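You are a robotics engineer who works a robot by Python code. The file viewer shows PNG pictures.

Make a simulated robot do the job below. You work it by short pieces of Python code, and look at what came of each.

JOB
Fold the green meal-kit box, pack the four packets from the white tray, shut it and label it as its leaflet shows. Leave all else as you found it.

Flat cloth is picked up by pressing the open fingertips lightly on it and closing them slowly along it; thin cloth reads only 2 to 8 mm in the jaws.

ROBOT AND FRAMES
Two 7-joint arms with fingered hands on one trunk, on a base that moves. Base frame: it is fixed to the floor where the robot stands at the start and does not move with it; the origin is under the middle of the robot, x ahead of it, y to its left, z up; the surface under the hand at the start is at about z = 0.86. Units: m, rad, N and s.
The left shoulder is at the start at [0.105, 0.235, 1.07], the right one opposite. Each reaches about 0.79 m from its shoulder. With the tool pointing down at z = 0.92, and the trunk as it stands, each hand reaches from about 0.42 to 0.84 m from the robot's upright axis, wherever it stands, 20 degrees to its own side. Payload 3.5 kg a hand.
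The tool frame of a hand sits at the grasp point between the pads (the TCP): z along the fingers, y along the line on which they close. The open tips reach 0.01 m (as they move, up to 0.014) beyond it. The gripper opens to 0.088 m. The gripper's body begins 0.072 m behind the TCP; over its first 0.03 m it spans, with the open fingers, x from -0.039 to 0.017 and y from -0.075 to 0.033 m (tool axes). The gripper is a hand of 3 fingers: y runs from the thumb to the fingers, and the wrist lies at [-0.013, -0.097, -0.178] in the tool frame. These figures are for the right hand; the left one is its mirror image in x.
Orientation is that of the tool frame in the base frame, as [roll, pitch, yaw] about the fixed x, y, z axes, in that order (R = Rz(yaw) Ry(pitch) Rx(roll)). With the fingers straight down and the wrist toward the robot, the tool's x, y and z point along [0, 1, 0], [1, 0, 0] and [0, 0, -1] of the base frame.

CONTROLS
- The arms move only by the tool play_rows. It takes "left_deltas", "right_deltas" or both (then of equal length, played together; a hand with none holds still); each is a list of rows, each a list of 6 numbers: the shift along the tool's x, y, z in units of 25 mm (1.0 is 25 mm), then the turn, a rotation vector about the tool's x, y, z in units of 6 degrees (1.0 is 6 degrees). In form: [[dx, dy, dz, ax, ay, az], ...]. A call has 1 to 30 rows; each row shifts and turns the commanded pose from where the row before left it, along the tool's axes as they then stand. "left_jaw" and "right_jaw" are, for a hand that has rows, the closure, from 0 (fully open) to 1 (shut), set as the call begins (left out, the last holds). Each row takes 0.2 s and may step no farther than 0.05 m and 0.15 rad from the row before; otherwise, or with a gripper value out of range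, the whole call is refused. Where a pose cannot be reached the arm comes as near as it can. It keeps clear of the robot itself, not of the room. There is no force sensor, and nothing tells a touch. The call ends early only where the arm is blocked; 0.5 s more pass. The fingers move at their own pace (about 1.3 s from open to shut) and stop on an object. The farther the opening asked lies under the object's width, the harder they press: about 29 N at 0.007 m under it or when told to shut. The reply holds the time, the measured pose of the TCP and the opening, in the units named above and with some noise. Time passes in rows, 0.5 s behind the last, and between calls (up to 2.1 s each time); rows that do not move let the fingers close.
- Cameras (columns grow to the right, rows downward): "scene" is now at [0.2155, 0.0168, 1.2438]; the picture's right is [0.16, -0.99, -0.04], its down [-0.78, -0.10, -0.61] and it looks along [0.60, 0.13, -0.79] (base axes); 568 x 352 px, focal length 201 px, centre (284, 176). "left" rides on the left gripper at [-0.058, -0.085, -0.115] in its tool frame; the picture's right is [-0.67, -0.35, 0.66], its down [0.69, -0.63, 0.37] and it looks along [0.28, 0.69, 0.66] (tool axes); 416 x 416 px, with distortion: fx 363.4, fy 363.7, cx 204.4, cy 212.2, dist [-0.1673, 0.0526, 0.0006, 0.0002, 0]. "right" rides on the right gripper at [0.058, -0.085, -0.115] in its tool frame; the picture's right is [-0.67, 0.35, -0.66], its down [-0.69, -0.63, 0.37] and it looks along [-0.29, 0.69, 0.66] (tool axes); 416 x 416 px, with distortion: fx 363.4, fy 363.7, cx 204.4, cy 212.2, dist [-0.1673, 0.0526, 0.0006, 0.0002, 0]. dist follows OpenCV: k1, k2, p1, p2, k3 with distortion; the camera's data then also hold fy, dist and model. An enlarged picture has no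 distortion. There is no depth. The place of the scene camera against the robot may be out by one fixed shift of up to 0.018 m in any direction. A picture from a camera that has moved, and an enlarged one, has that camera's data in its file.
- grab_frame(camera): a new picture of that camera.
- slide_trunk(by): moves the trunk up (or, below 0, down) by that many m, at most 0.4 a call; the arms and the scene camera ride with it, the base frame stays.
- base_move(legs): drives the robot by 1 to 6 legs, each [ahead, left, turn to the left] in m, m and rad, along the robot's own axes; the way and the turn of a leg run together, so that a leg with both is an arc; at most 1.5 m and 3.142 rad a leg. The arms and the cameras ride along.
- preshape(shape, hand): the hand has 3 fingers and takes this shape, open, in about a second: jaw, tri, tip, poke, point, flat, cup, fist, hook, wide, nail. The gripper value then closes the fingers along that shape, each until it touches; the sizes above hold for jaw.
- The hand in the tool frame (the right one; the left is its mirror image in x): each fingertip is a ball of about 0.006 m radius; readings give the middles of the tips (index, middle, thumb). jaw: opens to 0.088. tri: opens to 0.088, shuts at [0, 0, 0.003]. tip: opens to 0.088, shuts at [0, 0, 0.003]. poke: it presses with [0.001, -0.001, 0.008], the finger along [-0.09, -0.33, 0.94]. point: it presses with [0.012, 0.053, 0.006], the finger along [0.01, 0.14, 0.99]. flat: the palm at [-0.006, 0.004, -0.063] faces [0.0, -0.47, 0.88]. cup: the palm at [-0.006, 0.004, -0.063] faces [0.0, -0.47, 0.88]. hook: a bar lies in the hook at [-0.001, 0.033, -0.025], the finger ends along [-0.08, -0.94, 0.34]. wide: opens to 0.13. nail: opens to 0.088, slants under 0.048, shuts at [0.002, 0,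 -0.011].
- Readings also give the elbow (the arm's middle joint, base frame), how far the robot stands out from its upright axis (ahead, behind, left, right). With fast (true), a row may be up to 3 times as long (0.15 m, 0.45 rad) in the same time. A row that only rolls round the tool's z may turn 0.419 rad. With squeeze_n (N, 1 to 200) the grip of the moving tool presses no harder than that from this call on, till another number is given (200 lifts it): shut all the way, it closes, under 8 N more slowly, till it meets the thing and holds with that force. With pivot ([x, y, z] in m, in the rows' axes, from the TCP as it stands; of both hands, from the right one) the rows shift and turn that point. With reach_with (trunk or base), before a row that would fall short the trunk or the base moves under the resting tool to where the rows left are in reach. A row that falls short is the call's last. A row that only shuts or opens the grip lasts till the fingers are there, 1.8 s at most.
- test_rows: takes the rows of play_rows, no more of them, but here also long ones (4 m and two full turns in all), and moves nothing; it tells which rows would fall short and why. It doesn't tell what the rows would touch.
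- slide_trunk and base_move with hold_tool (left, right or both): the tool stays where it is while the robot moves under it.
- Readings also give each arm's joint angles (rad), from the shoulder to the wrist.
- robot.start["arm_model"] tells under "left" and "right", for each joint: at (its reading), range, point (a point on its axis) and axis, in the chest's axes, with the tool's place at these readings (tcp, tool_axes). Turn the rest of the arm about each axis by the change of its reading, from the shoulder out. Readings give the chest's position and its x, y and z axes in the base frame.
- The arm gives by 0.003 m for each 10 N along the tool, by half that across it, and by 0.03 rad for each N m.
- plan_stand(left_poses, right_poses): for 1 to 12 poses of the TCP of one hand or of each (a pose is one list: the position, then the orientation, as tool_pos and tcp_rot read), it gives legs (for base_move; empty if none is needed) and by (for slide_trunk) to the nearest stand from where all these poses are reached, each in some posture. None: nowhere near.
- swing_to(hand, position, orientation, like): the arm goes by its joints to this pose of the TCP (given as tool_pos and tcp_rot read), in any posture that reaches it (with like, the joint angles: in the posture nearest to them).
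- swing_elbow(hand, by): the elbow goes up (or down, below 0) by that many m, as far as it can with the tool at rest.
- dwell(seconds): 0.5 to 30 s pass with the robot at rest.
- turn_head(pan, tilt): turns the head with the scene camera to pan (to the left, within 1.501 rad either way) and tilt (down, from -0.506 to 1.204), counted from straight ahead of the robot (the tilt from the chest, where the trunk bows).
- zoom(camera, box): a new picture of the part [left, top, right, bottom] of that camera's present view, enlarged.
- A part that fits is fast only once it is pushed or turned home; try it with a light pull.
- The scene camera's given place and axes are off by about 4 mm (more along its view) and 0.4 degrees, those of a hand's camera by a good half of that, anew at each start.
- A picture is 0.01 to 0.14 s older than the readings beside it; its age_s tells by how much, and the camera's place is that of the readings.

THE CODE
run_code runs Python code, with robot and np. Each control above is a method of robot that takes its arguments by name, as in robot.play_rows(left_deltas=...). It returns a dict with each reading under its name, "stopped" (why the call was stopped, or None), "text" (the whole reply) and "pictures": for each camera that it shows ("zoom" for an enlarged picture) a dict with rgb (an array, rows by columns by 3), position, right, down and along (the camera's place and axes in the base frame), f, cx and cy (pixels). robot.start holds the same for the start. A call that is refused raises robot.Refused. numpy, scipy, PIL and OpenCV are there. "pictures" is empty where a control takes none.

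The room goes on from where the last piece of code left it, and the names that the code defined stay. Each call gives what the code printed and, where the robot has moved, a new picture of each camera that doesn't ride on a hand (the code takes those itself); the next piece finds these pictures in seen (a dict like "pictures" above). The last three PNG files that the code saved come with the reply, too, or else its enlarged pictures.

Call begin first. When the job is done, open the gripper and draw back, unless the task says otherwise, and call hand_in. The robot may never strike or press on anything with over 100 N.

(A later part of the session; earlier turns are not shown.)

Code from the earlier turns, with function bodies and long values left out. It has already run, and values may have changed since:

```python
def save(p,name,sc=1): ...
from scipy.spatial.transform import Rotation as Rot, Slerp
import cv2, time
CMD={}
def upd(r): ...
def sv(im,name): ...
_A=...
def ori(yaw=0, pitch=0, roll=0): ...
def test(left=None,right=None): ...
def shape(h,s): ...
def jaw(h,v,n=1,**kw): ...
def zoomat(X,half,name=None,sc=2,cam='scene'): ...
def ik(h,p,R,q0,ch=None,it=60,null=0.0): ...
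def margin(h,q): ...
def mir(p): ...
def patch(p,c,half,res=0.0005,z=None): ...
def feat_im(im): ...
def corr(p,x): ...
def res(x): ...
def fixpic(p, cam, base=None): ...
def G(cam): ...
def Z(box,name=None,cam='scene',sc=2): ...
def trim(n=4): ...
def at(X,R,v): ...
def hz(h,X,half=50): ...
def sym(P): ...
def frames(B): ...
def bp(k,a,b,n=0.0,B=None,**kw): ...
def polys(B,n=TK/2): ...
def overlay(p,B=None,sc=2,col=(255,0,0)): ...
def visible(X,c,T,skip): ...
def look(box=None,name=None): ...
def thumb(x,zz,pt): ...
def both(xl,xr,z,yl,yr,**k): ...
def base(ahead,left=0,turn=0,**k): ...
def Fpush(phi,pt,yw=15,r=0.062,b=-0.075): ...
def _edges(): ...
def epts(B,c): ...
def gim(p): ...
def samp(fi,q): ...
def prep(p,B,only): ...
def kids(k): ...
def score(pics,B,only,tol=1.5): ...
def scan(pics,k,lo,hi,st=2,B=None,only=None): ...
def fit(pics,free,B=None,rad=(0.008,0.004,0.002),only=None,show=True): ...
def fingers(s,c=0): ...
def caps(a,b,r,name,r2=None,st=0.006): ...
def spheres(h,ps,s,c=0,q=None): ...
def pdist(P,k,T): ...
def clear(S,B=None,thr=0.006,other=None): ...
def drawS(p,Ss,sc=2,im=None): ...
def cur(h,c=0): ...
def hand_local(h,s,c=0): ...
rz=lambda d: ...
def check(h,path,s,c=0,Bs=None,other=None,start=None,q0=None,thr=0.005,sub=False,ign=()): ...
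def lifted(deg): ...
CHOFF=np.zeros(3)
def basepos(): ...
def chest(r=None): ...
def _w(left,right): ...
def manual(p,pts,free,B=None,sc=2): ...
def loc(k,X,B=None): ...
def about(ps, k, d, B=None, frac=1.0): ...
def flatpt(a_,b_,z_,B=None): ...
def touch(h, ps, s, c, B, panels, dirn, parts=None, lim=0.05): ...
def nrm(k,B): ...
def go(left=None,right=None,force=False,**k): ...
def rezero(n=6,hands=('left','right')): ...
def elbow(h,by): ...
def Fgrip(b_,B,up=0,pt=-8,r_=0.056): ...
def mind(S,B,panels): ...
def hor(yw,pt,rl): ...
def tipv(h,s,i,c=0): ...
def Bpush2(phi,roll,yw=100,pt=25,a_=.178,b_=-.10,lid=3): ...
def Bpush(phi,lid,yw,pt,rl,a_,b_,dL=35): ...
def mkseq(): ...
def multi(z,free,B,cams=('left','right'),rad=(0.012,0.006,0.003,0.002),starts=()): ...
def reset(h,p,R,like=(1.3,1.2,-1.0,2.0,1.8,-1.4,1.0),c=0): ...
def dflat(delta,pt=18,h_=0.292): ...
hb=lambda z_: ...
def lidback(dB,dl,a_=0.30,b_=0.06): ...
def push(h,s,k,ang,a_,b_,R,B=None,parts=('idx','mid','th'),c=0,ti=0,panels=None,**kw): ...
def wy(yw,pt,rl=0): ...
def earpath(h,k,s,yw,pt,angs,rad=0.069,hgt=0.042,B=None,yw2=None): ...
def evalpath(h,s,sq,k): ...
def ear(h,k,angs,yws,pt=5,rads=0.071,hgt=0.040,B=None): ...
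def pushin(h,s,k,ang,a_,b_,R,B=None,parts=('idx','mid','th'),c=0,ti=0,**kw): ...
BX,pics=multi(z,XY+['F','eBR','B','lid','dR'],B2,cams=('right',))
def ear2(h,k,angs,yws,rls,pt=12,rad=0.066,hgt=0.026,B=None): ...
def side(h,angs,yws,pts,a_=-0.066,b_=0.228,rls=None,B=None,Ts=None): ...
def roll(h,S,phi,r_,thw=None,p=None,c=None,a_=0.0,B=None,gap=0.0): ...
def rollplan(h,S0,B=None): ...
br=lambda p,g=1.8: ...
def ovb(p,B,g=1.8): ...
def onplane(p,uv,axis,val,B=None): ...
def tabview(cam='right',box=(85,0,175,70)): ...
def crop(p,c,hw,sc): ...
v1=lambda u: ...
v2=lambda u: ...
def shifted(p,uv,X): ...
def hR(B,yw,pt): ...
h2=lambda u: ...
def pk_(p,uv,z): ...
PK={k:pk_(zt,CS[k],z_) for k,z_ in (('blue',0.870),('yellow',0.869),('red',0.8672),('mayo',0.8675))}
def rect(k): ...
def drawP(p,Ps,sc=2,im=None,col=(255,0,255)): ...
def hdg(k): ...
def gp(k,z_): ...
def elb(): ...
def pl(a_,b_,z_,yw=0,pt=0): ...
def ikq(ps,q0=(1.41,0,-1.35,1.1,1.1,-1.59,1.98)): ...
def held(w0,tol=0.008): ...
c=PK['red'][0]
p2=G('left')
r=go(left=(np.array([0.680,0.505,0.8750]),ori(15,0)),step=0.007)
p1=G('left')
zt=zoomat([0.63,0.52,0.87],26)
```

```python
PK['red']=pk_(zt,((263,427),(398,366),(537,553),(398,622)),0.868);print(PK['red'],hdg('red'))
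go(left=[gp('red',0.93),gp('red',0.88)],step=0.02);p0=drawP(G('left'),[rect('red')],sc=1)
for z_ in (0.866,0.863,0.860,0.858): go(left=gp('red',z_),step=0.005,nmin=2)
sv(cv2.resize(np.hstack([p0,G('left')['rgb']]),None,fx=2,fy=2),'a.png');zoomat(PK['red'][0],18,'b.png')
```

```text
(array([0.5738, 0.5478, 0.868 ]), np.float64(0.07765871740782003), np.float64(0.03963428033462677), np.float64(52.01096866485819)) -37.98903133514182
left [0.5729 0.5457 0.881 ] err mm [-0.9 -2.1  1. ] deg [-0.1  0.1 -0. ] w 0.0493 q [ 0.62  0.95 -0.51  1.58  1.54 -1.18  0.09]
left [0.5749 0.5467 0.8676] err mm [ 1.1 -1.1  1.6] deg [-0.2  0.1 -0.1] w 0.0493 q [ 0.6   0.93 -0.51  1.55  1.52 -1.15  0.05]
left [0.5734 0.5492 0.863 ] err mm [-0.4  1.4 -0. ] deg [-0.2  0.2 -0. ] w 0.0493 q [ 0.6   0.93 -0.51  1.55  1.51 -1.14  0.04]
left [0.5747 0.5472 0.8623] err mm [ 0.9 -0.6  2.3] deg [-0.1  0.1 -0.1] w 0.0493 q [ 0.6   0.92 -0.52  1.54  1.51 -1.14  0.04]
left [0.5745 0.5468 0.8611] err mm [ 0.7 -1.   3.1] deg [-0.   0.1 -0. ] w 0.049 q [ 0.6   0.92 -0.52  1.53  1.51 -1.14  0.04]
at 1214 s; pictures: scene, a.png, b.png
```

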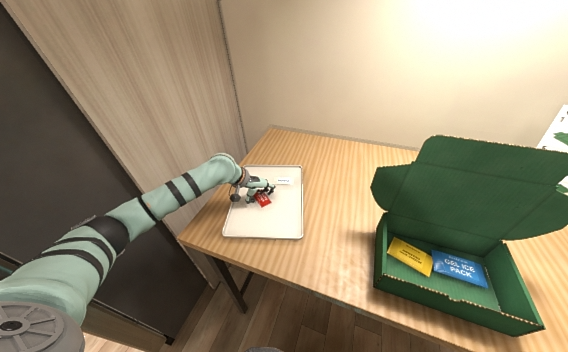

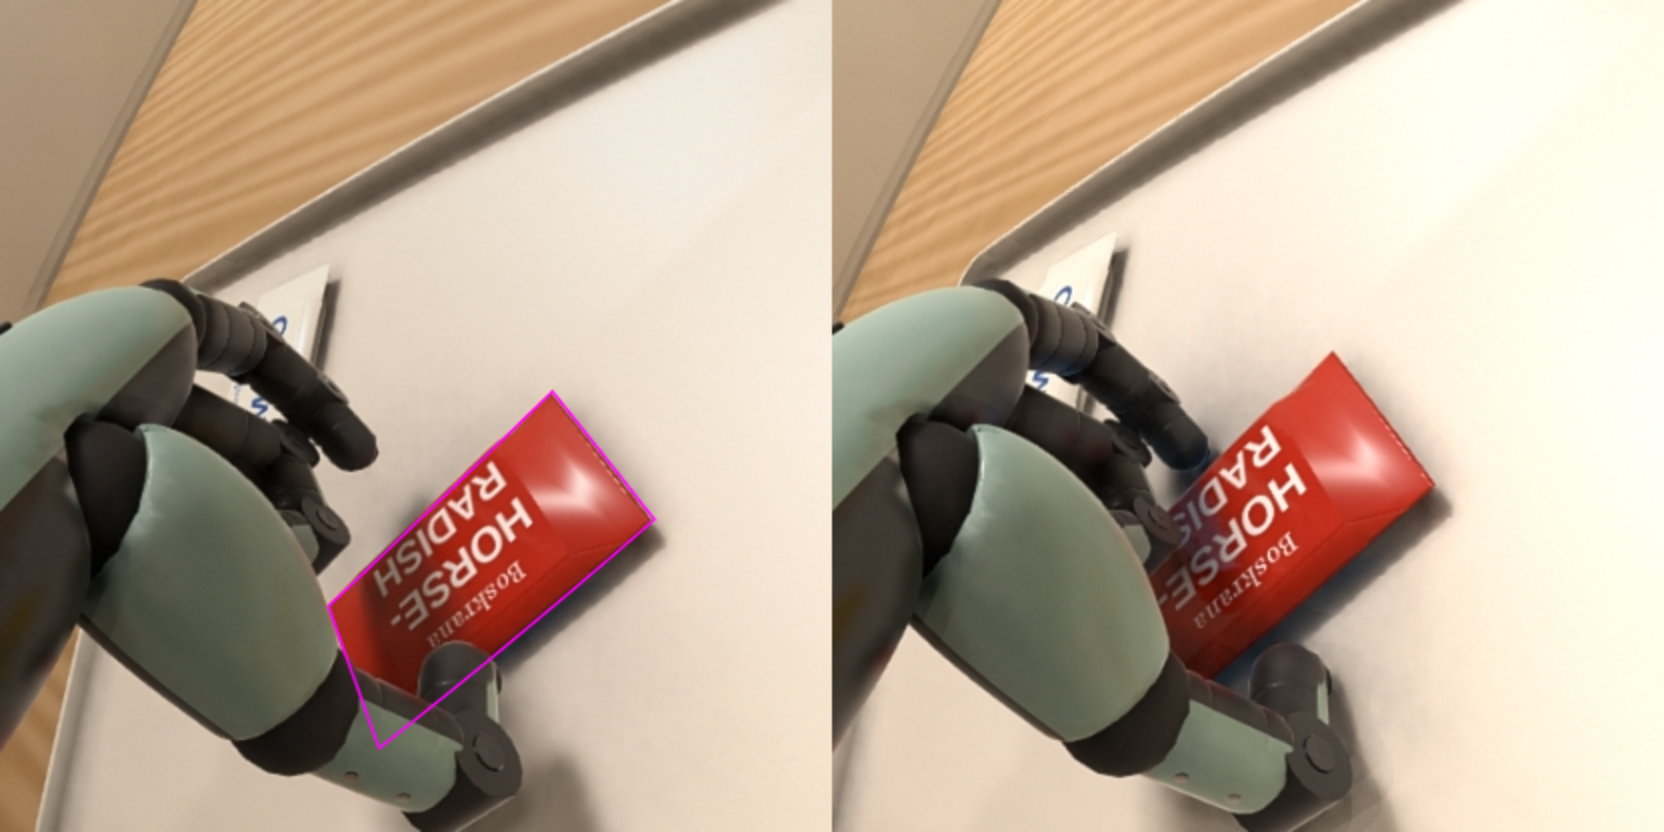

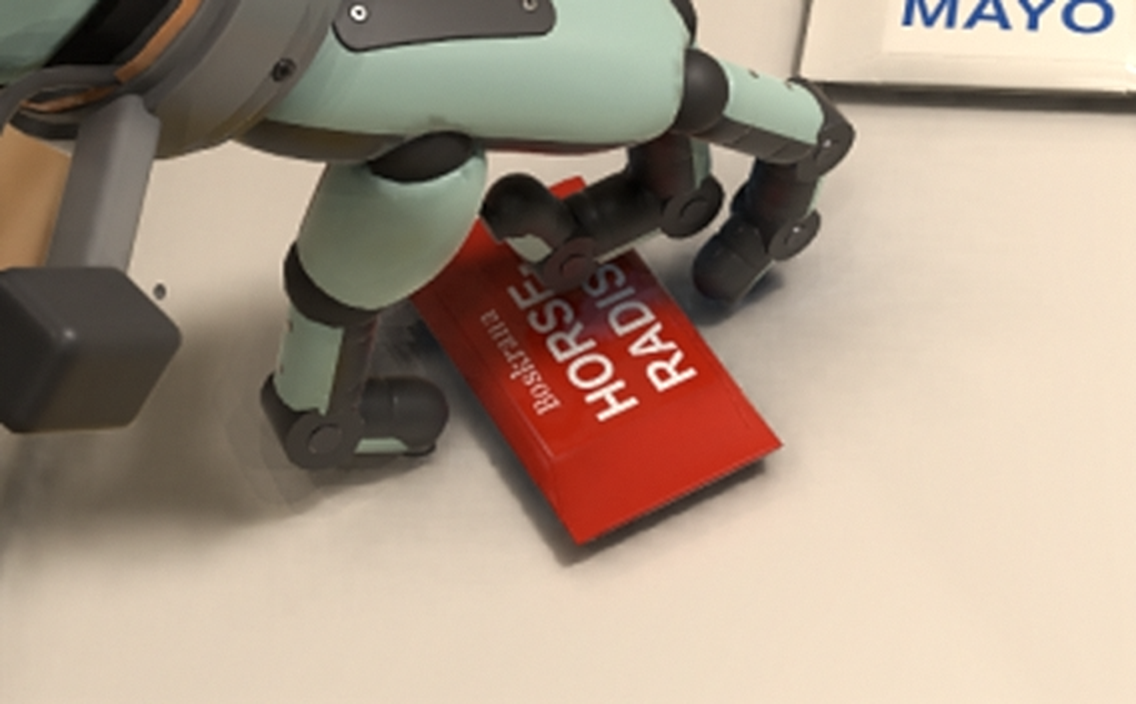

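```python
go(left=gp('red',0.857),nmin=1)
r=go(left=(None,None),left_jaw=1.0,squeeze_n=5,nmin=10);print(r['left_fingertips']);p1=G('left')
r=go(left=gp('red',0.872),step=0.006);print(r['left_fingertips']);p2=G('left')
r=upd(robot.dwell(seconds=6));print(r['left_width'],r['left_fingertips']);p3=G('left')
sv(cv2.resize(np.hstack([p['rgb'] for p in (p1,p2,p3)]),None,fx=1.45,fy=1.45),'a.png');zoomat(PK['red'][0]+[0,0,0.01],18,'b.png')
```

```text
left [0.5746 0.5465 0.8612] err mm [ 0.8 -1.3  4.2] deg [ 0.   0.2 -0. ] w 0.0494 q [ 0.6   0.92 -0.52  1.53  1.51 -1.14  0.04]
left [0.5757 0.546  0.8591] err mm [ 1.9 -1.8  2.1] deg [-0.2 -0.2 -0.2] w 0.0348 q [ 0.6   0.92 -0.52  1.53  1.51 -1.13  0.03]
[[-0.001, 0.0229, -0.0117], [0.0084, -0.0023, -0.0476], [-0.001, -0.0254, -0.0118]]
left [0.5755 0.5487 0.8723] err mm [1.7 0.9 0.3] deg [-0.1  0.  -0. ] w 0.0322 q [ 0.61  0.94 -0.51  1.56  1.53 -1.16  0.06]
[[-0.0012, 0.0216, -0.0099], [0.0084, -0.0023, -0.0476], [0.0, -0.0235, -0.0105]]
0.0322 [[-0.0012, 0.0216, -0.0099], [0.0084, -0.0023, -0.0476], [0.0, -0.0235, -0.0105]]
at 1223 s; pictures: scene, a.png, b.png
```

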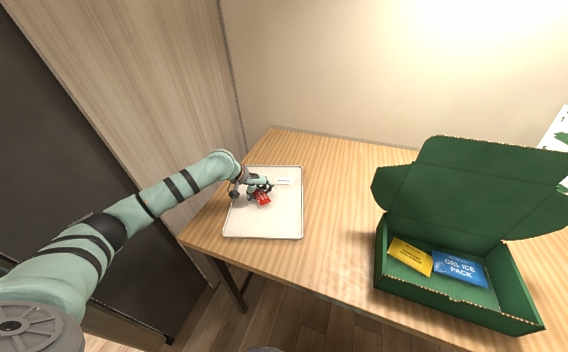

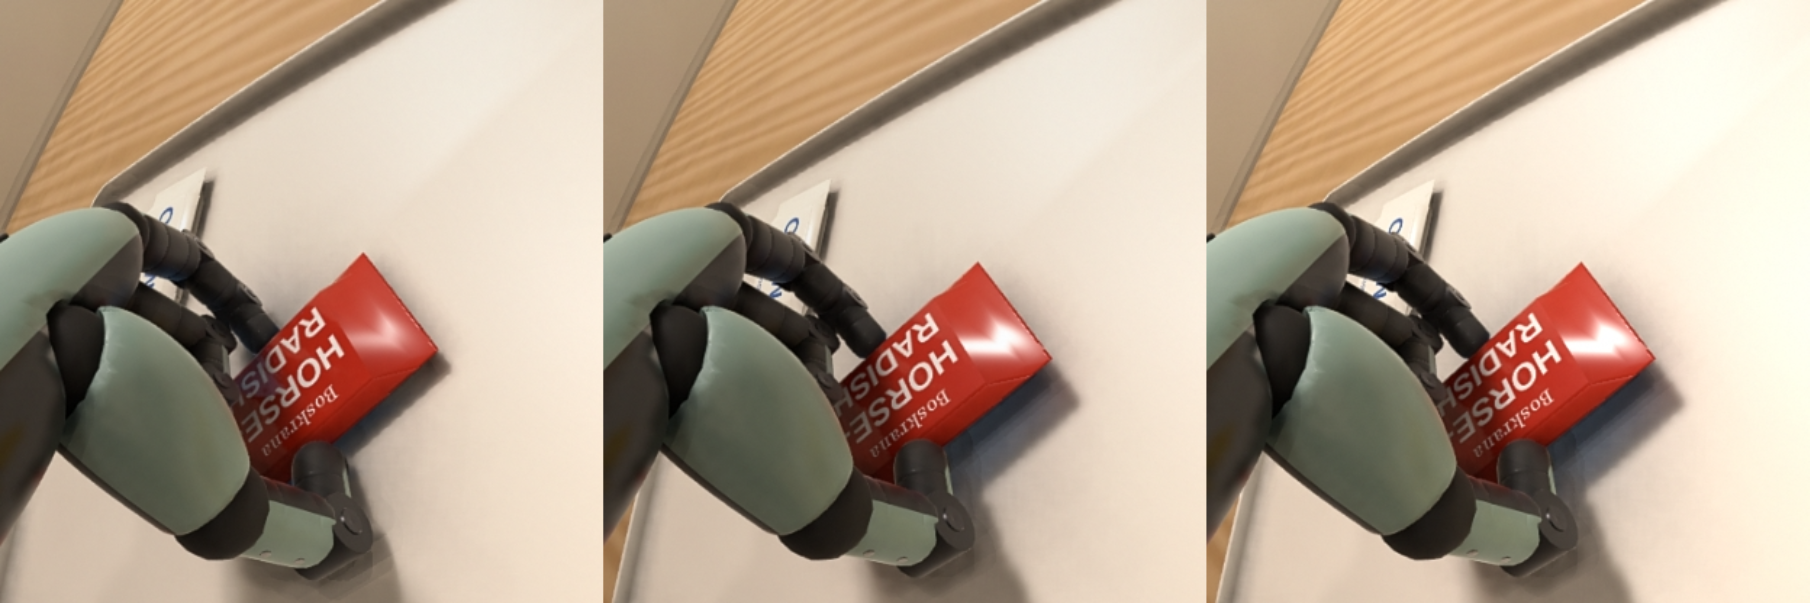

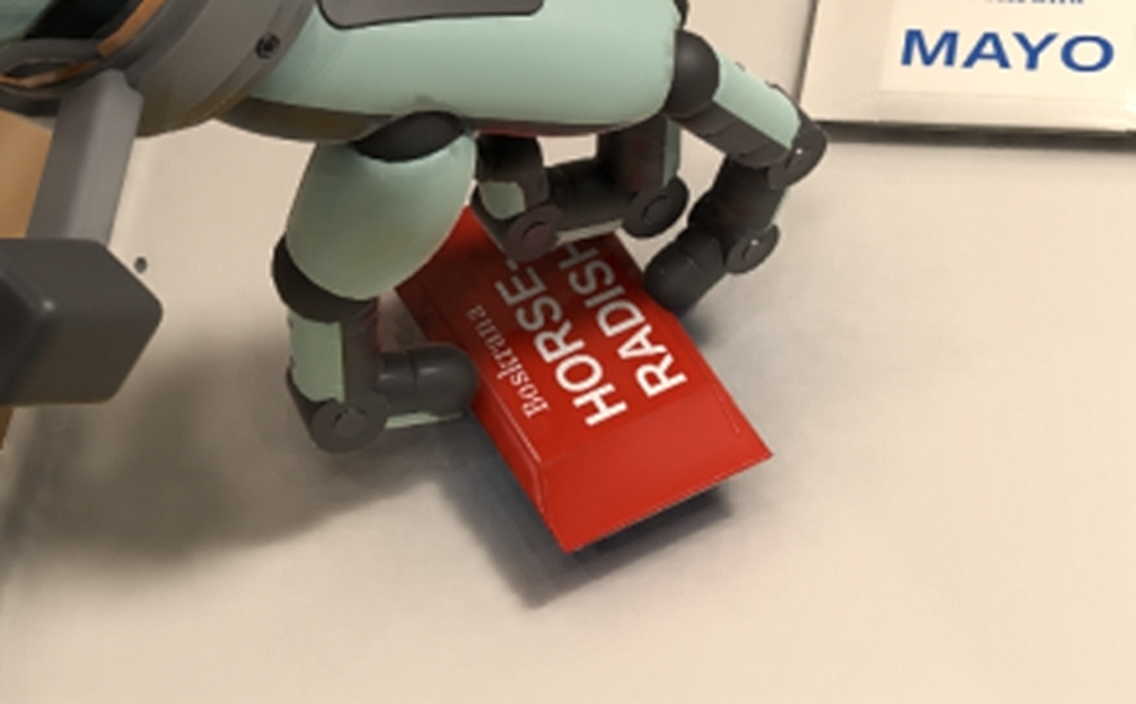

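```python
z=look();Bn=fit(z,['x','y','yaw'],BX);BX.update(Bn)
pth=[gp('red',0.885),(np.array([0.53,0.42,0.888]),ori(-25,0)),(np.array([0.49,0.29,0.888]),ori(-20,0))]
pth2=[(np.array([0.485,0.24,0.95]),ori(-20,0)),pl(0.005,0.11,0.95,-19),pl(0.012,0.056,0.925,-19),pl(0.012,0.056,0.90,-19)]
check('left',pth+pth2+[pl(0.012,0.056,0.875,-19)],'nail',0.6,BX,thr=0.012,sub=True);print(test(left=pth+pth2+[pl(0.012,0.056,0.875,-19)])[:100])
go(left=pth,step=0.014,rstep=0.07);held(0.032,0.004);p1=G('left')
sv(cv2.resize(np.hstack([p3['rgb'],p1['rgb']]),None,fx=1.45,fy=1.45),'a.png')
```

```text
fit {'x': 0.4904, 'y': 0.038, 'yaw': -0.3} n 170 med 0.72
l 0 ok m 0.95 q4 1.56 {'idx2:tray': 4, 'idx3:tray': 0, 'th2:tray': 6, 'th3:tray': 0}
l 1 ok m 0.61 q4 1.90 {'idx2:tray': 5, 'idx3:tray': 1, 'th2:tray': 6, 'th3:tray': 1}
l 2 ok m 0.59 q4 1.93 {'idx3:tray': 4, 'th2:tray': 9, 'th3:tray': 3}
l 3 ok m 0.60 q4 1.92 {}
l 4 ok m 0.46 q4 1.60 {}
l 5 ok m 0.33 q4 1.34 {}
l 6 ok m 0.33 q4 1.30 {}
l 7 ok m 0.33 q4 1.25 {}
every row is in reach
left fingertips at the last pose, as now bent (base frame): [[0.657, 0.118, 0.
left [0.4897 0.2895 0.8897] err mm [-0.3 -0.5  1.7] deg [ 0.   0.3 -0.4] w 0.032 q [ 0.73  0.44 -0.82  1.94  0.92 -1.79  1.34]
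at 1228 s; pictures: scene, a.png
```

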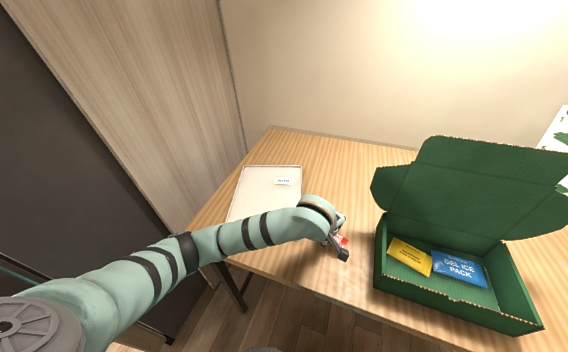

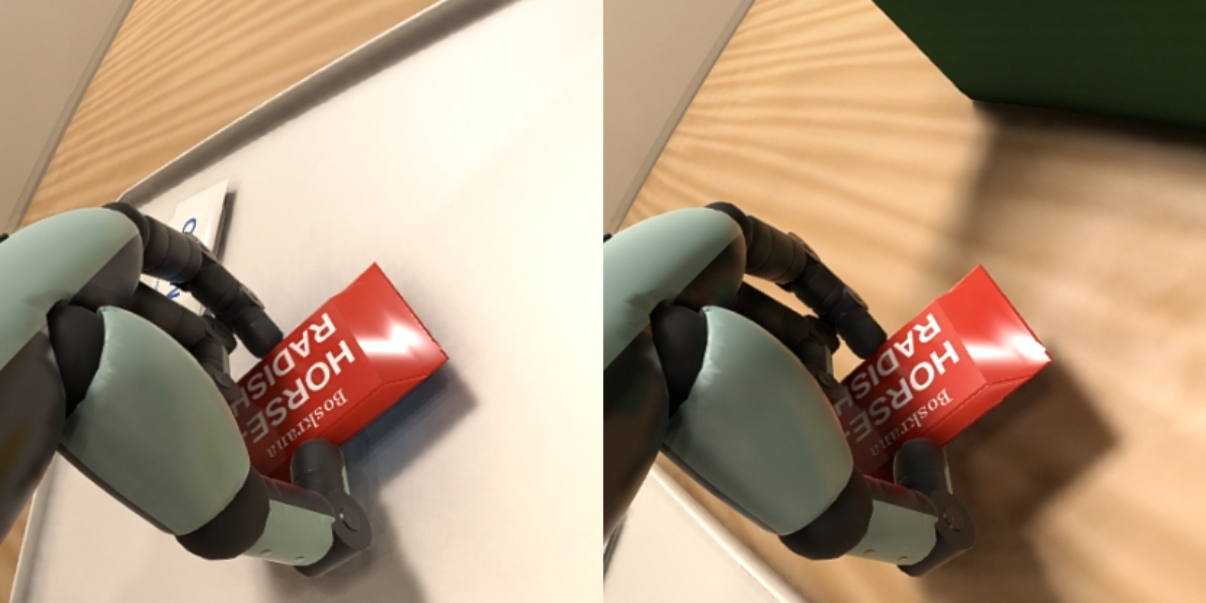

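```python
go(left=pth2,step=0.014,rstep=0.07);held(0.032,0.004)
go(left=pl(0.012,0.056,0.884,-19),step=0.008);held(0.032,0.004)
go(left=pl(0.012,0.056,0.8755,-19),step=0.004)
go(left=(None,None),left_jaw=0.45,squeeze_n=30,nmin=4)
go(left=[pl(0.012,0.056,0.90,-19),pl(0.005,0.07,0.975,-19)],step=0.012)
go(left=[(np.array([0.48,0.30,0.975]),ori(-5,0)),gp('mayo',0.93),gp('mayo',0.88)],step=0.022)
sv(drawP(G('left'),[rect('mayo')]),'a.png');zoomat(flatpt(0.0,0.0,0.88,BX),45,'b.png')
```

```text
left [0.5025 0.0928 0.9009] err mm [-0.2 -1.2  0.9] deg [-0.2 -0.1 -0.1] w 0.0319 q [ 1.18 -0.01 -1.1   1.33  0.91 -1.65  1.6 ]
left [0.502  0.0915 0.8849] err mm [-0.7 -2.4  0.9] deg [-0.2 -0.1 -0.1] w 0.0319 q [ 1.17 -0.02 -1.13  1.3   0.87 -1.61  1.59]
left [0.5027 0.0933 0.8766] err mm [-0.  -0.6  1.1] deg [-0.3 -0.  -0.1] w 0.0319 q [ 1.16 -0.02 -1.14  1.28  0.85 -1.58  1.58]
left [0.5027 0.0932 0.8765] err mm [-0.  -0.7  1. ] deg [-0.3 -0.  -0.1] w 0.0483 q [ 1.16 -0.02 -1.14  1.28  0.85 -1.58  1.58]
left [0.4965 0.1062 0.9752] err mm [ 0.7 -1.8  0.2] deg [-0.3 -0.  -0.1] w 0.0483 q [ 1.25  0.04 -0.98  1.5   1.09 -1.91  1.68]
left [0.6784 0.5046 0.8809] err mm [-0.6 -0.4  0.9] deg [-0.1  0.3 -0.1] w 0.0483 q [ 0.95  0.65 -0.73  1.25  0.93 -1.42  1.32]
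at 1245 s; pictures: scene, a.png, b.png
```

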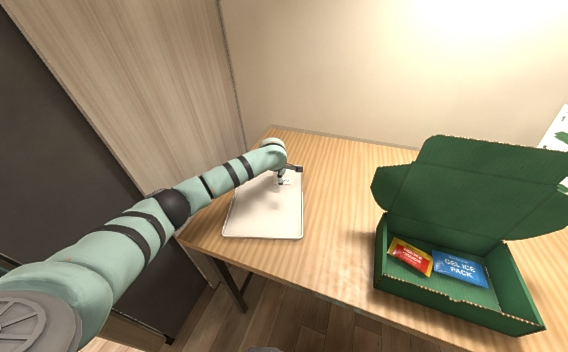

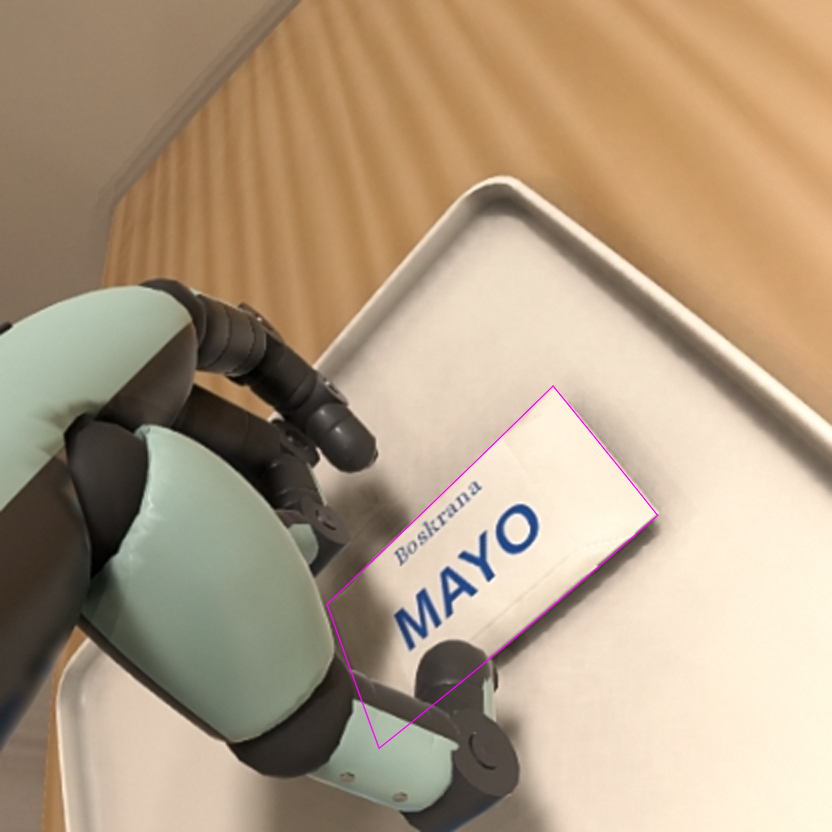

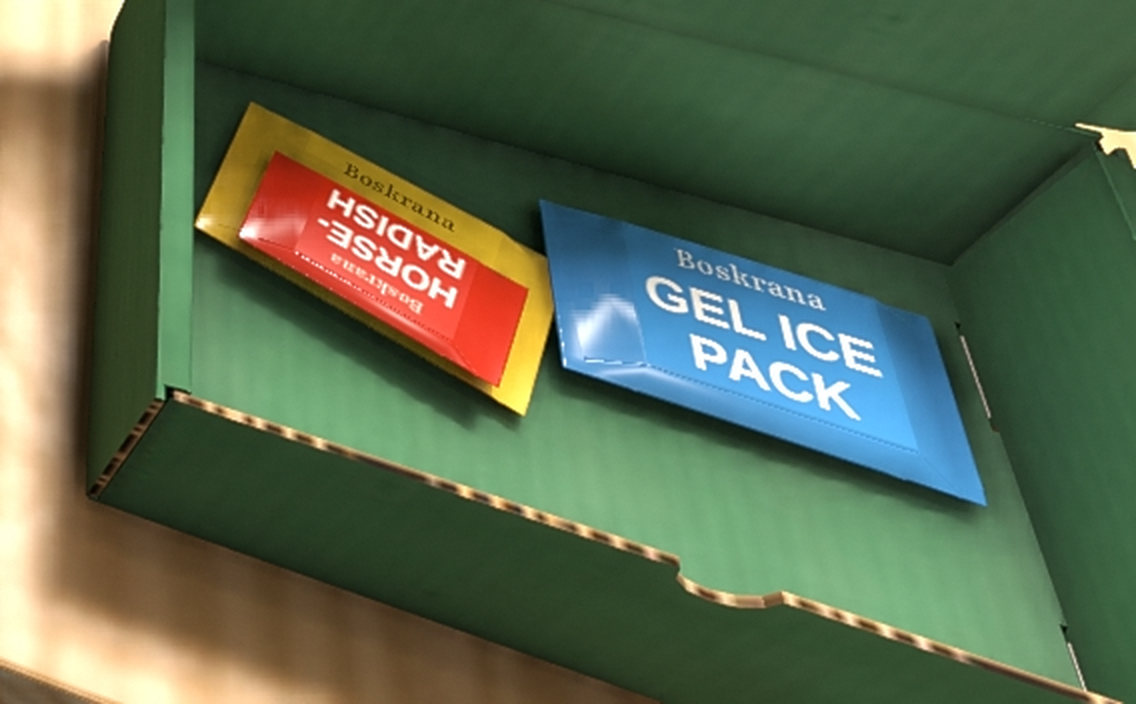

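```python
go(left=gp('mayo',0.865),step=0.005);go(left=gp('mayo',0.857),step=0.003,nmin=2)
r=go(left=(None,None),left_jaw=1.0,squeeze_n=5,nmin=10);print(r['left_fingertips'])
r=go(left=gp('mayo',0.872),step=0.006);print(r['left_fingertips']);p2=G('left');held(0.032,0.004)
go(left=[gp('mayo',0.885),(np.array([0.50,0.43,0.888]),ori(0,0))],step=0.012,rstep=0.07);held(0.032,0.004);p3=G('left')
base(-0.025,-0.165);held(0.032,0.004);p4=G('left')
upd(robot.turn_head(pan=0.0,tilt=0.65))
z=look();Bn=fit(z,['x','y','yaw'],BX);BX.update(Bn)
sv(cv2.resize(np.hstack([p['rgb'] for p in (p2,p3,p4)]),None,fx=1.45,fy=1.45),'a.png')
```

```text
left [0.6806 0.5046 0.8662] err mm [ 1.6 -0.4  1.2] deg [-0.1  0.3 -0.1] w 0.0483 q [ 0.94  0.63 -0.74  1.22  0.9  -1.37  1.31]
left [0.6804 0.5048 0.8596] err mm [ 1.4 -0.2  2.6] deg [-0.1  0.1 -0.1] w 0.0482 q [ 0.94  0.62 -0.74  1.2   0.88 -1.35  1.3 ]
left [0.6792 0.505  0.8598] err mm [ 0.2 -0.   2.8] deg [-0.1  0.  -0.1] w 0.0349 q [ 0.93  0.63 -0.74  1.21  0.87 -1.35  1.31]
[[-0.0016, 0.0232, -0.0111], [0.0087, -0.0028, -0.0472], [-0.0009, -0.0248, -0.0111]]
left [0.6804 0.5049 0.8719] err mm [ 1.4 -0.1 -0.1] deg [-0.1  0.1 -0.1] w 0.0323 q [ 0.95  0.65 -0.76  1.23  0.91 -1.38  1.32]
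[[-0.0011, 0.0218, -0.0102], [0.008, -0.0018, -0.0481], [-0.0005, -0.0251, -0.0115]]
left [0.5007 0.4293 0.8904] err mm [ 0.7 -0.7  2.4] deg [-0.2 -0.2  0.1] w 0.0322 q [ 0.67  0.82 -0.78  2.09  0.98 -1.76  1.64]
base at [0.0148 0.1024] 0.008 None
fit {'x': 0.4901, 'y': 0.0387, 'yaw': -0.5} n 191 med 0.59
at 1259 s; pictures: scene, a.png
```

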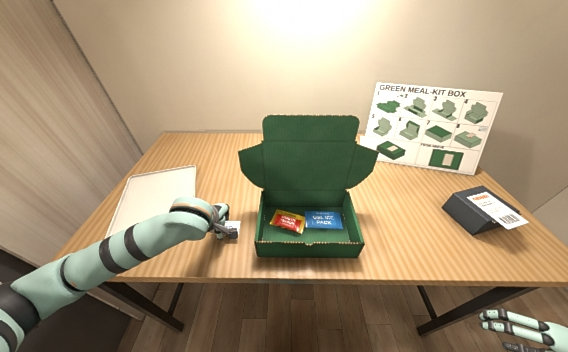

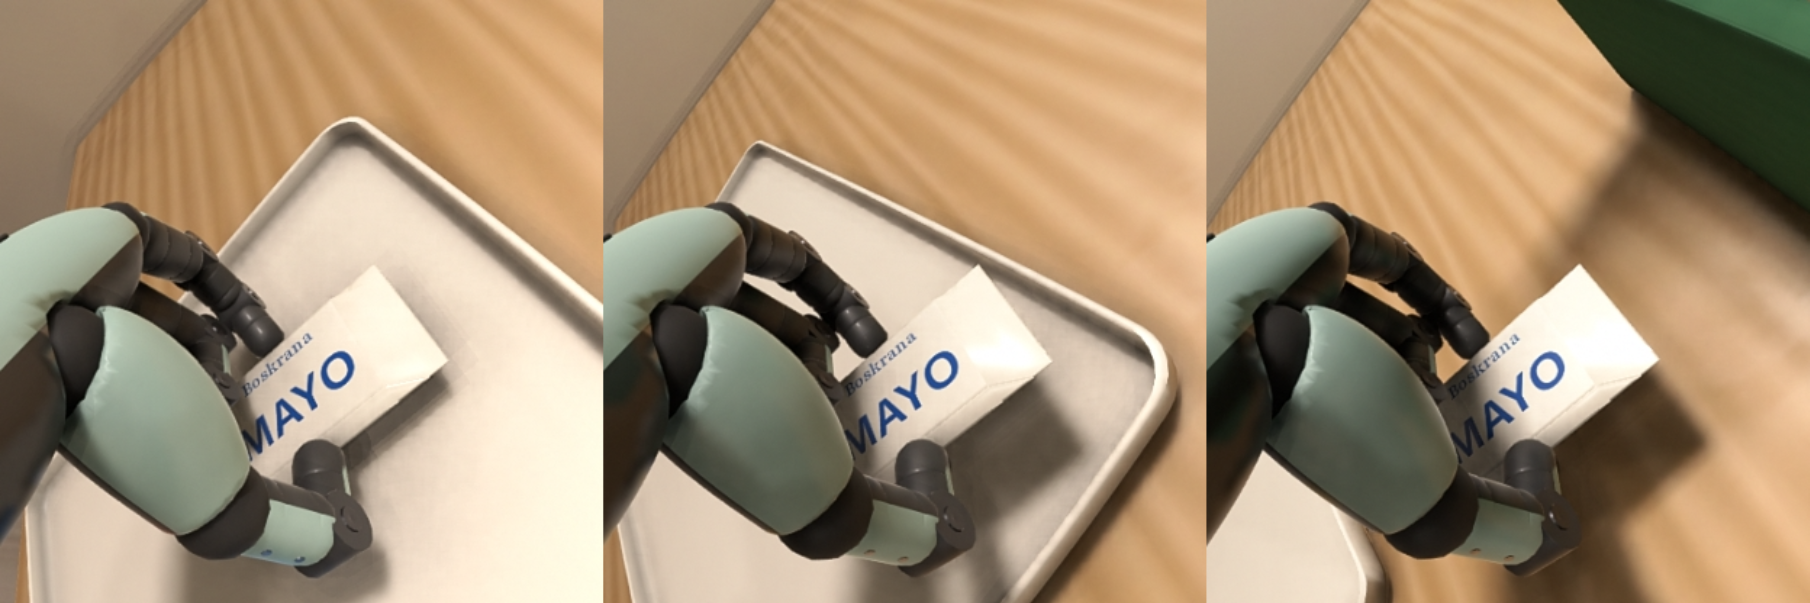

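```python
pth2=[(np.array([0.475,0.25,0.952]),ori(0,0)),pl(0.0,0.11,0.952),pl(0.012,0.0,0.93),pl(0.022,-0.055,0.905)]
check('left',pth2+[pl(0.022,-0.055,0.879)],'nail',0.5,BX,thr=0.012,sub=True)
go(left=pth2,step=0.014,rstep=0.07);held(0.032,0.004)
go(left=pl(0.023,-0.055,0.888),step=0.008);held(0.032,0.004)
go(left=pl(0.023,-0.055,0.880),step=0.004)
go(left=(None,None),left_jaw=0.49,squeeze_n=30,nmin=4)
go(left=[pl(0.022,-0.055,0.905),pl(0.005,-0.04,0.985)],step=0.012)
go(left=(np.array([0.43,0.28,1.0]),ori(-30,0)),step=0.025)
z=look();save(z,'a.png',2)
```

```text
l 0 ok m 0.37 q4 2.14 {}
l 1 ok m 0.58 q4 1.93 {}
l 2 ok m 0.60 q4 1.58 {}
l 3 ok m 0.43 q4 1.30 {'idx1:B': 9, 'idx2:B': 10, 'idx1:lid': 9, 'idx2:lid': 9}
l 4 ok m 0.43 q4 1.26 {'idx1:B': 8, 'idx2:B': 8}
left [ 0.5096 -0.0166  0.9067] err mm [-2.1 -0.1  1.7] deg [ 0.1 -0.1 -0.3] w 0.0312 q [ 1.17  0.05 -1.05  1.35  0.95 -1.89  1.9 ]
left [ 0.5099 -0.0178  0.8887] err mm [-2.7 -1.3  0.7] deg [-0.1 -0.1 -0.3] w 0.0312 q [ 1.16  0.04 -1.08  1.31  0.9  -1.82  1.89]
left [ 0.5112 -0.0161  0.8803] err mm [-1.5  0.3  0.3] deg [ 0.1 -0.1 -0.3] w 0.0312 q [ 1.15  0.03 -1.09  1.29  0.88 -1.8   1.88]
left [ 0.5111 -0.0162  0.8804] err mm [-1.6  0.3  0.4] deg [-0.1 -0.1 -0.3] w 0.0458 q [ 1.15  0.03 -1.09  1.29  0.88 -1.8   1.88]
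left [ 0.4948 -0.0004  0.987 ] err mm [0.  0.9 2. ] deg [-0.1 -0.2 -0.3] w 0.0458 q [ 1.23  0.1  -0.93  1.55  1.19 -2.22  2.05]
left [0.4264 0.2816 1.0008] err mm [-3.6  1.6  0.8] deg [ 0.1 -0.3 -0.2] w 0.0458 q [ 0.63  1.   -0.43  2.33  1.49 -1.72  1.09]
at 1274 s; pictures: scene, a.png
```

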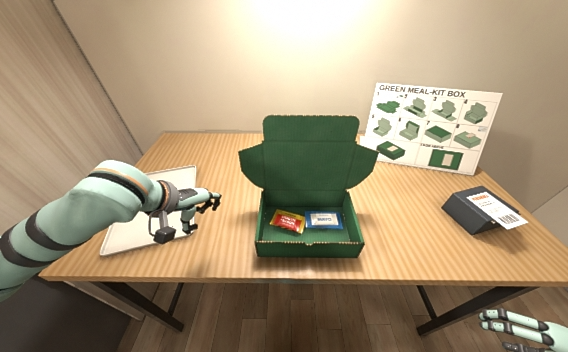

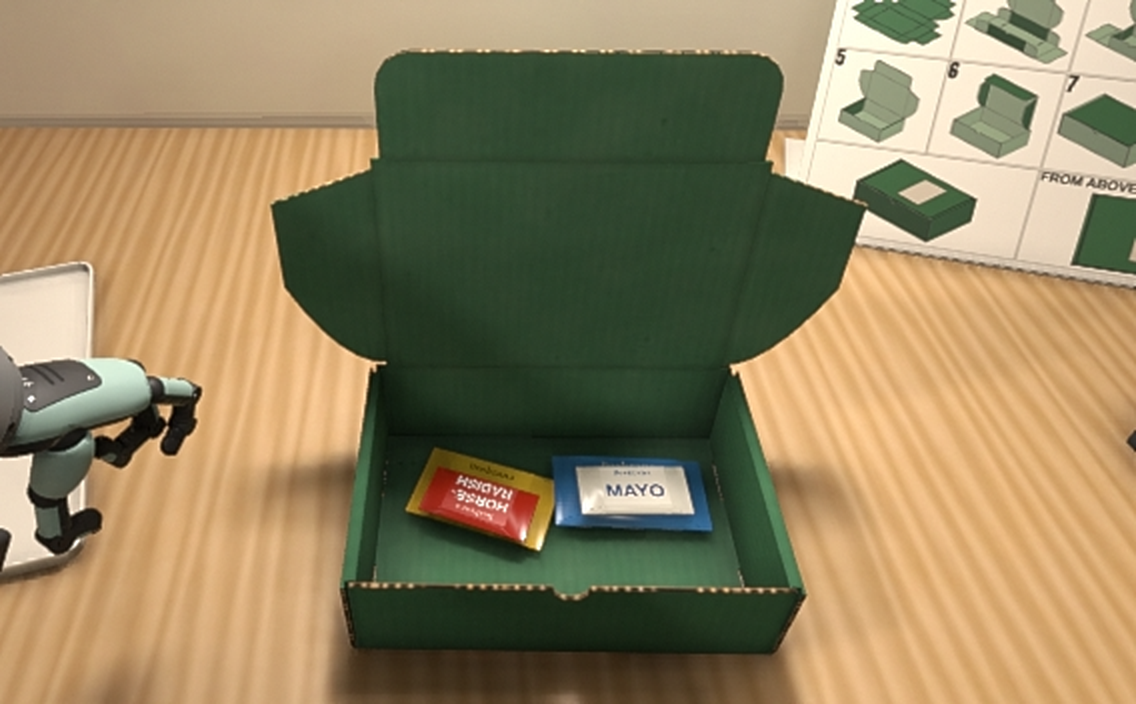

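```python
z=look();Bn=fit(z,['x','y','yaw','lid','tuck','dL','dR'],BX);BX.update(Bn)
def tuckgrip(th,play,b_=0.0,s_=0.036,B=None,yw=0):
    Bq=dict(B or BX,tuck=th);X=bp('tuck',0.33+s_,b_,B=Bq);p=Bq['B']+Bq['lid']+th-90+play
    R=hor(Bq['yaw'],p,0)*Rot.from_euler('y',yw,degrees=True)
    return at(X,R,[0,0,0.003]),Bq
seq=[(2,0),(25,8),(50,12),(70,12),(88,12)]
for off in ((-0.12,-0.06,0),(-0.06,-0.06,0),(-0.12,0.04,0),(-0.18,-0.06,0),(-0.12,-0.06,-0.08)):
  for yw in (0,-25,25):
    CHOFF[:]=off;q=np.array([1.3,0.8,-0.8,1.4,1.6,-1.8,1.7]);out=[]
    for th,py in seq:
        ps,Bq=tuckgrip(th,py,b_=-0.04,yw=yw);q,e,_=ik('right',ps[0],ps[1],q,null=0.08);out.append('%.0f/%.2f/%.2f'%(e*1000,margin('right',q),q[3]))
    hl=(flatpt(-0.03,0.1305,0.915,BX),wy(-90,-5));ql,e,_=ik('left',hl[0],hl[1],[0.95,0.83,-0.93,1.73,1.66,-1.29,0.1],null=0.05)
    print(off,yw,out,q.round(2),'L %.0f/%.2f/%.2f'%(e*1000,margin('left',ql),ql[3]))
CHOFF[:]=0
print(_A['right'][5])
```

```text
fit {'x': 0.4907, 'y': 0.039, 'yaw': -0.5, 'lid': -1.6, 'tuck': -3.6, 'dL': -6.9, 'dR': -8.0} n 214 med 0.42
(-0.12, -0.06, 0) 0 ['0/0.43/0.47', '0/0.97/1.40', '0/0.92/1.60', '0/0.84/1.49', '0/0.48/1.20'] [ 1.03  0.36 -1.06  1.2  -1.04 -1.46  2.52] L 0/0.77/1.03
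(-0.12, -0.06, 0) -25 ['21/0.08/0.11', '197/0.00/1.23', '292/0.00/1.62', '294/0.00/1.50', '255/0.00/1.15'] [ 1.84 -0.4   2.42  1.15  2.29 -1.57  3.  ] L 0/0.77/1.03
(-0.12, -0.06, 0) 25 ['0/0.78/0.82', '0/1.02/1.47', '0/0.90/1.61', '0/0.40/1.48', '0/0.21/1.21'] [ 0.71 -0.19  0.21  1.21 -0.89  0.74  0.39] L 0/0.77/1.03
(-0.06, -0.06, 0) 0 ['0/0.90/1.11', '0/0.82/1.69', '0/0.66/1.86', '0/0.76/1.75', '0/0.60/1.50'] [ 0.97  0.46 -1.16  1.5  -0.91 -1.62  2.4 ] L 0/0.82/1.43
(-0.06, -0.06, 0) -25 ['0/0.70/0.86', '0/0.76/1.47', '0/0.55/1.62', '0/0.60/1.50', '0/0.58/1.23'] [ 1.1   0.23 -1.22  1.23 -0.52 -2.16  2.42] L 0/0.82/1.43
(-0.06, -0.06, 0) 25 ['0/1.01/1.28', '0/0.75/1.76', '0/0.63/1.88', '0/0.75/1.76', '0/0.28/1.53'] [ 0.71  0.47 -0.74  1.53 -1.74 -0.85  2.72] L 0/0.82/1.43
(-0.12, 0.04, 0) 0 ['0/0.77/0.81', '0/0.97/1.55', '0/0.77/1.74', '0/0.88/1.63', '0/0.47/1.36'] [ 0.83  0.53 -0.82  1.36 -1.28 -1.23  2.53] L 0/0.78/0.91
(-0.12, 0.04, 0) -25 ['0/0.59/0.62', '0/1.06/1.41', '0/0.93/1.59', '0/0.83/1.47', '0/0.55/1.18'] [ 1.04  0.4  -1.07  1.18 -0.71 -1.86  2.45] L 0/0.78/0.91
(-0.12, 0.04, 0) 25 ['0/0.88/0.91', '0/0.99/1.53', '0/0.84/1.67', '0/0.72/1.55', '0/0.50/1.28'] [ 0.64  0.1   0.09  1.28 -0.61  0.7   0.46] L 0/0.78/0.91
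(-0.18, -0.06, 0) 0 ['48/0.06/0.10', '505/0.00/0.37', '57/0.00/1.28', '28/0.00/1.14', '70/0.00/0.72'] [ 1.06 -0.34  0.67  0.72  2.86 -1.    3.  ] L 8/0.29/0.32
(-0.18, -0.06, 0) -25 ['71/0.07/0.11', '116/0.00/0.61', '66/0.00/0.97', '34/0.00/0.77', '23/0.01/0.04'] [ 1.42 -0.21  2.39  0.04  2.07 -1.71  2.85] L 8/0.29/0.32
(-0.18, -0.06, 0) 25 ['32/0.08/0.12', '0/0.02/1.10', '53/0.00/1.31', '0/0.17/1.14', '0/0.15/0.75'] [ 1.09 -0.25  0.83  0.75  2.33 -1.11 -2.26] L 8/0.29/0.32
(-0.12, -0.06, -0.08) 0 ['16/0.00/0.03', '389/0.00/1.76', '250/0.00/1.85', '618/0.00/2.19', '623/0.00/2.14'] [ 2.33 -0.4   2.57  2.14  2.6  -0.71  3.  ] L 0/0.65/1.12
(-0.12, -0.06, -0.08) -25 ['42/0.00/0.03', '338/0.00/0.03', '276/0.00/1.61', '284/0.00/1.58', '163/0.00/1.19'] [ 2.09 -0.4   2.57  1.19  2.09 -1.58 -2.96] L 0/0.65/1.12
(-0.12, -0.06, -0.08) 25 ['0/0.55/0.59', '0/1.04/1.42', '0/0.86/1.65', '0/0.79/1.59', '0/0.29/1.39'] [ 0.91  0.44 -0.64  1.39 -1.74 -0.67  2.71] L 0/0.65/1.12
[[-1.1519  2.9671]
 [-0.4014  2.5656]
 [-2.5656  2.5656]
 [ 0.0349  2.5133]
 [-2.8623  2.8623]
 [-2.8623  2.8623]
 [-3.002   3.002 ]]
at 1274 s; pictures: 1715_zoom.png
```

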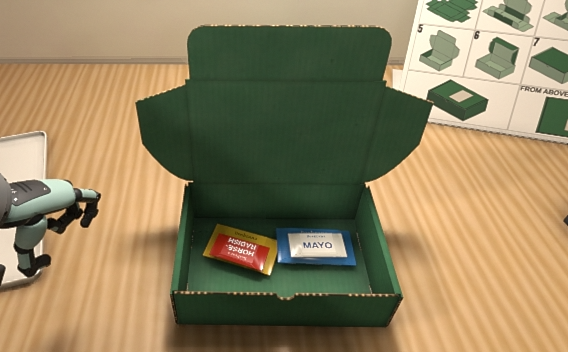

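```python
base(-0.06,-0.062);upd(robot.turn_head(pan=0.0,tilt=0.55))
shape('left','jaw');jaw('left',0.55);jaw('right',0.55)
go(right=[(np.array([0.27,-0.27,1.05]),ori(50,15)),(np.array([0.40,-0.16,1.13]),ori(20,5))],step=0.025)
z=look();Bn,pics=multi(z,['x','y','yaw','lid','tuck'],BX);BX.update(Bn)
hl=(flatpt(-0.03,0.1305,0.915,BX),wy(-90,-5))
check('left',[(hl[0]+[0,0,0.07],hl[1]),hl],'jaw',0.55,BX,sub=True,thr=0.01)
tg=[tuckgrip(th,py,b_=-0.03,yw=0) for th,py in [(BX['tuck'],0)]+seq[1:]]
pre=[(tg[0][0][0]+[-0.06,-0.03,0.075],tg[0][0][1]),(tg[0][0][0]+[0.003,0,0.06],tg[0][0][1])]
check('right',pre+[tg[0][0]],'jaw',0.55,BX,sub=True,thr=0.01,other=spheres('left',hl,'jaw',1))
print(test(right=pre+[t[0] for t in tg]))
sv(overlay(z),'a.png');sv(np.hstack([overlay(pics[1]),overlay(pics[2])]),'b.png')
```

```text
base at [-0.0447  0.0407] 0.005 None
left jaw [[-0.0044, 0.0456, 0.0032], [0.0088, 0.0456, 0.0035], [-0.0005, -0.049, 0.0023]] 0.0841
left jaw 0.55 [[-0.0052, 0.0249, 0.0044], [0.0086, 0.0252, 0.0034], [0.0009, -0.0245, 0.0032]] 0.0364
right jaw 0.55 [[0.0048, 0.026, 0.0039], [-0.0096, 0.026, 0.0032], [0.0002, -0.026, 0.002]] 0.0394
right [ 0.4002 -0.16    1.1318] err mm [0.2 0.  1.8] deg [-0.   0.2  0. ] w 0.0396 q [-0.65  2.33  0.94  2.15  1.74 -0.82  1.12]
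multi {'x': 0.4906, 'y': 0.0395, 'yaw': -0.6, 'lid': -2.2, 'tuck': -1.7} score 14.9
l 0 ok m 0.78 q4 1.49 {}
l 1 ok m 0.93 q4 1.43 {}
r 0 IKERR 0.235 m 0.00 q4 1.30 {}
r 1 IKERR 0.331 m 0.00 q4 1.14 {}
r 2 IKERR 0.323 m 0.00 q4 1.24 {}
right hand would fall short: row 2, 3, 4, 5, 6, 7, 8, 9, 10, 11, 12, 13, 14, 15, 16, 17 (row 2: joint 1, 2 at its end (1 is at the shoulder); short by 0.026 m and 0.052 rad; another posture of the arm reaches the last pose; with reach_with the robot looks for a place from which the rows are in reach)
right fingertips at the last pose, as now bent (base frame): [[0.664, 0.041, 1.136], [0.66, 0.026, 1.136], [0.667, 0.035, 1.084]]
at 1285 s; pictures: scene, a.png, b.png
```

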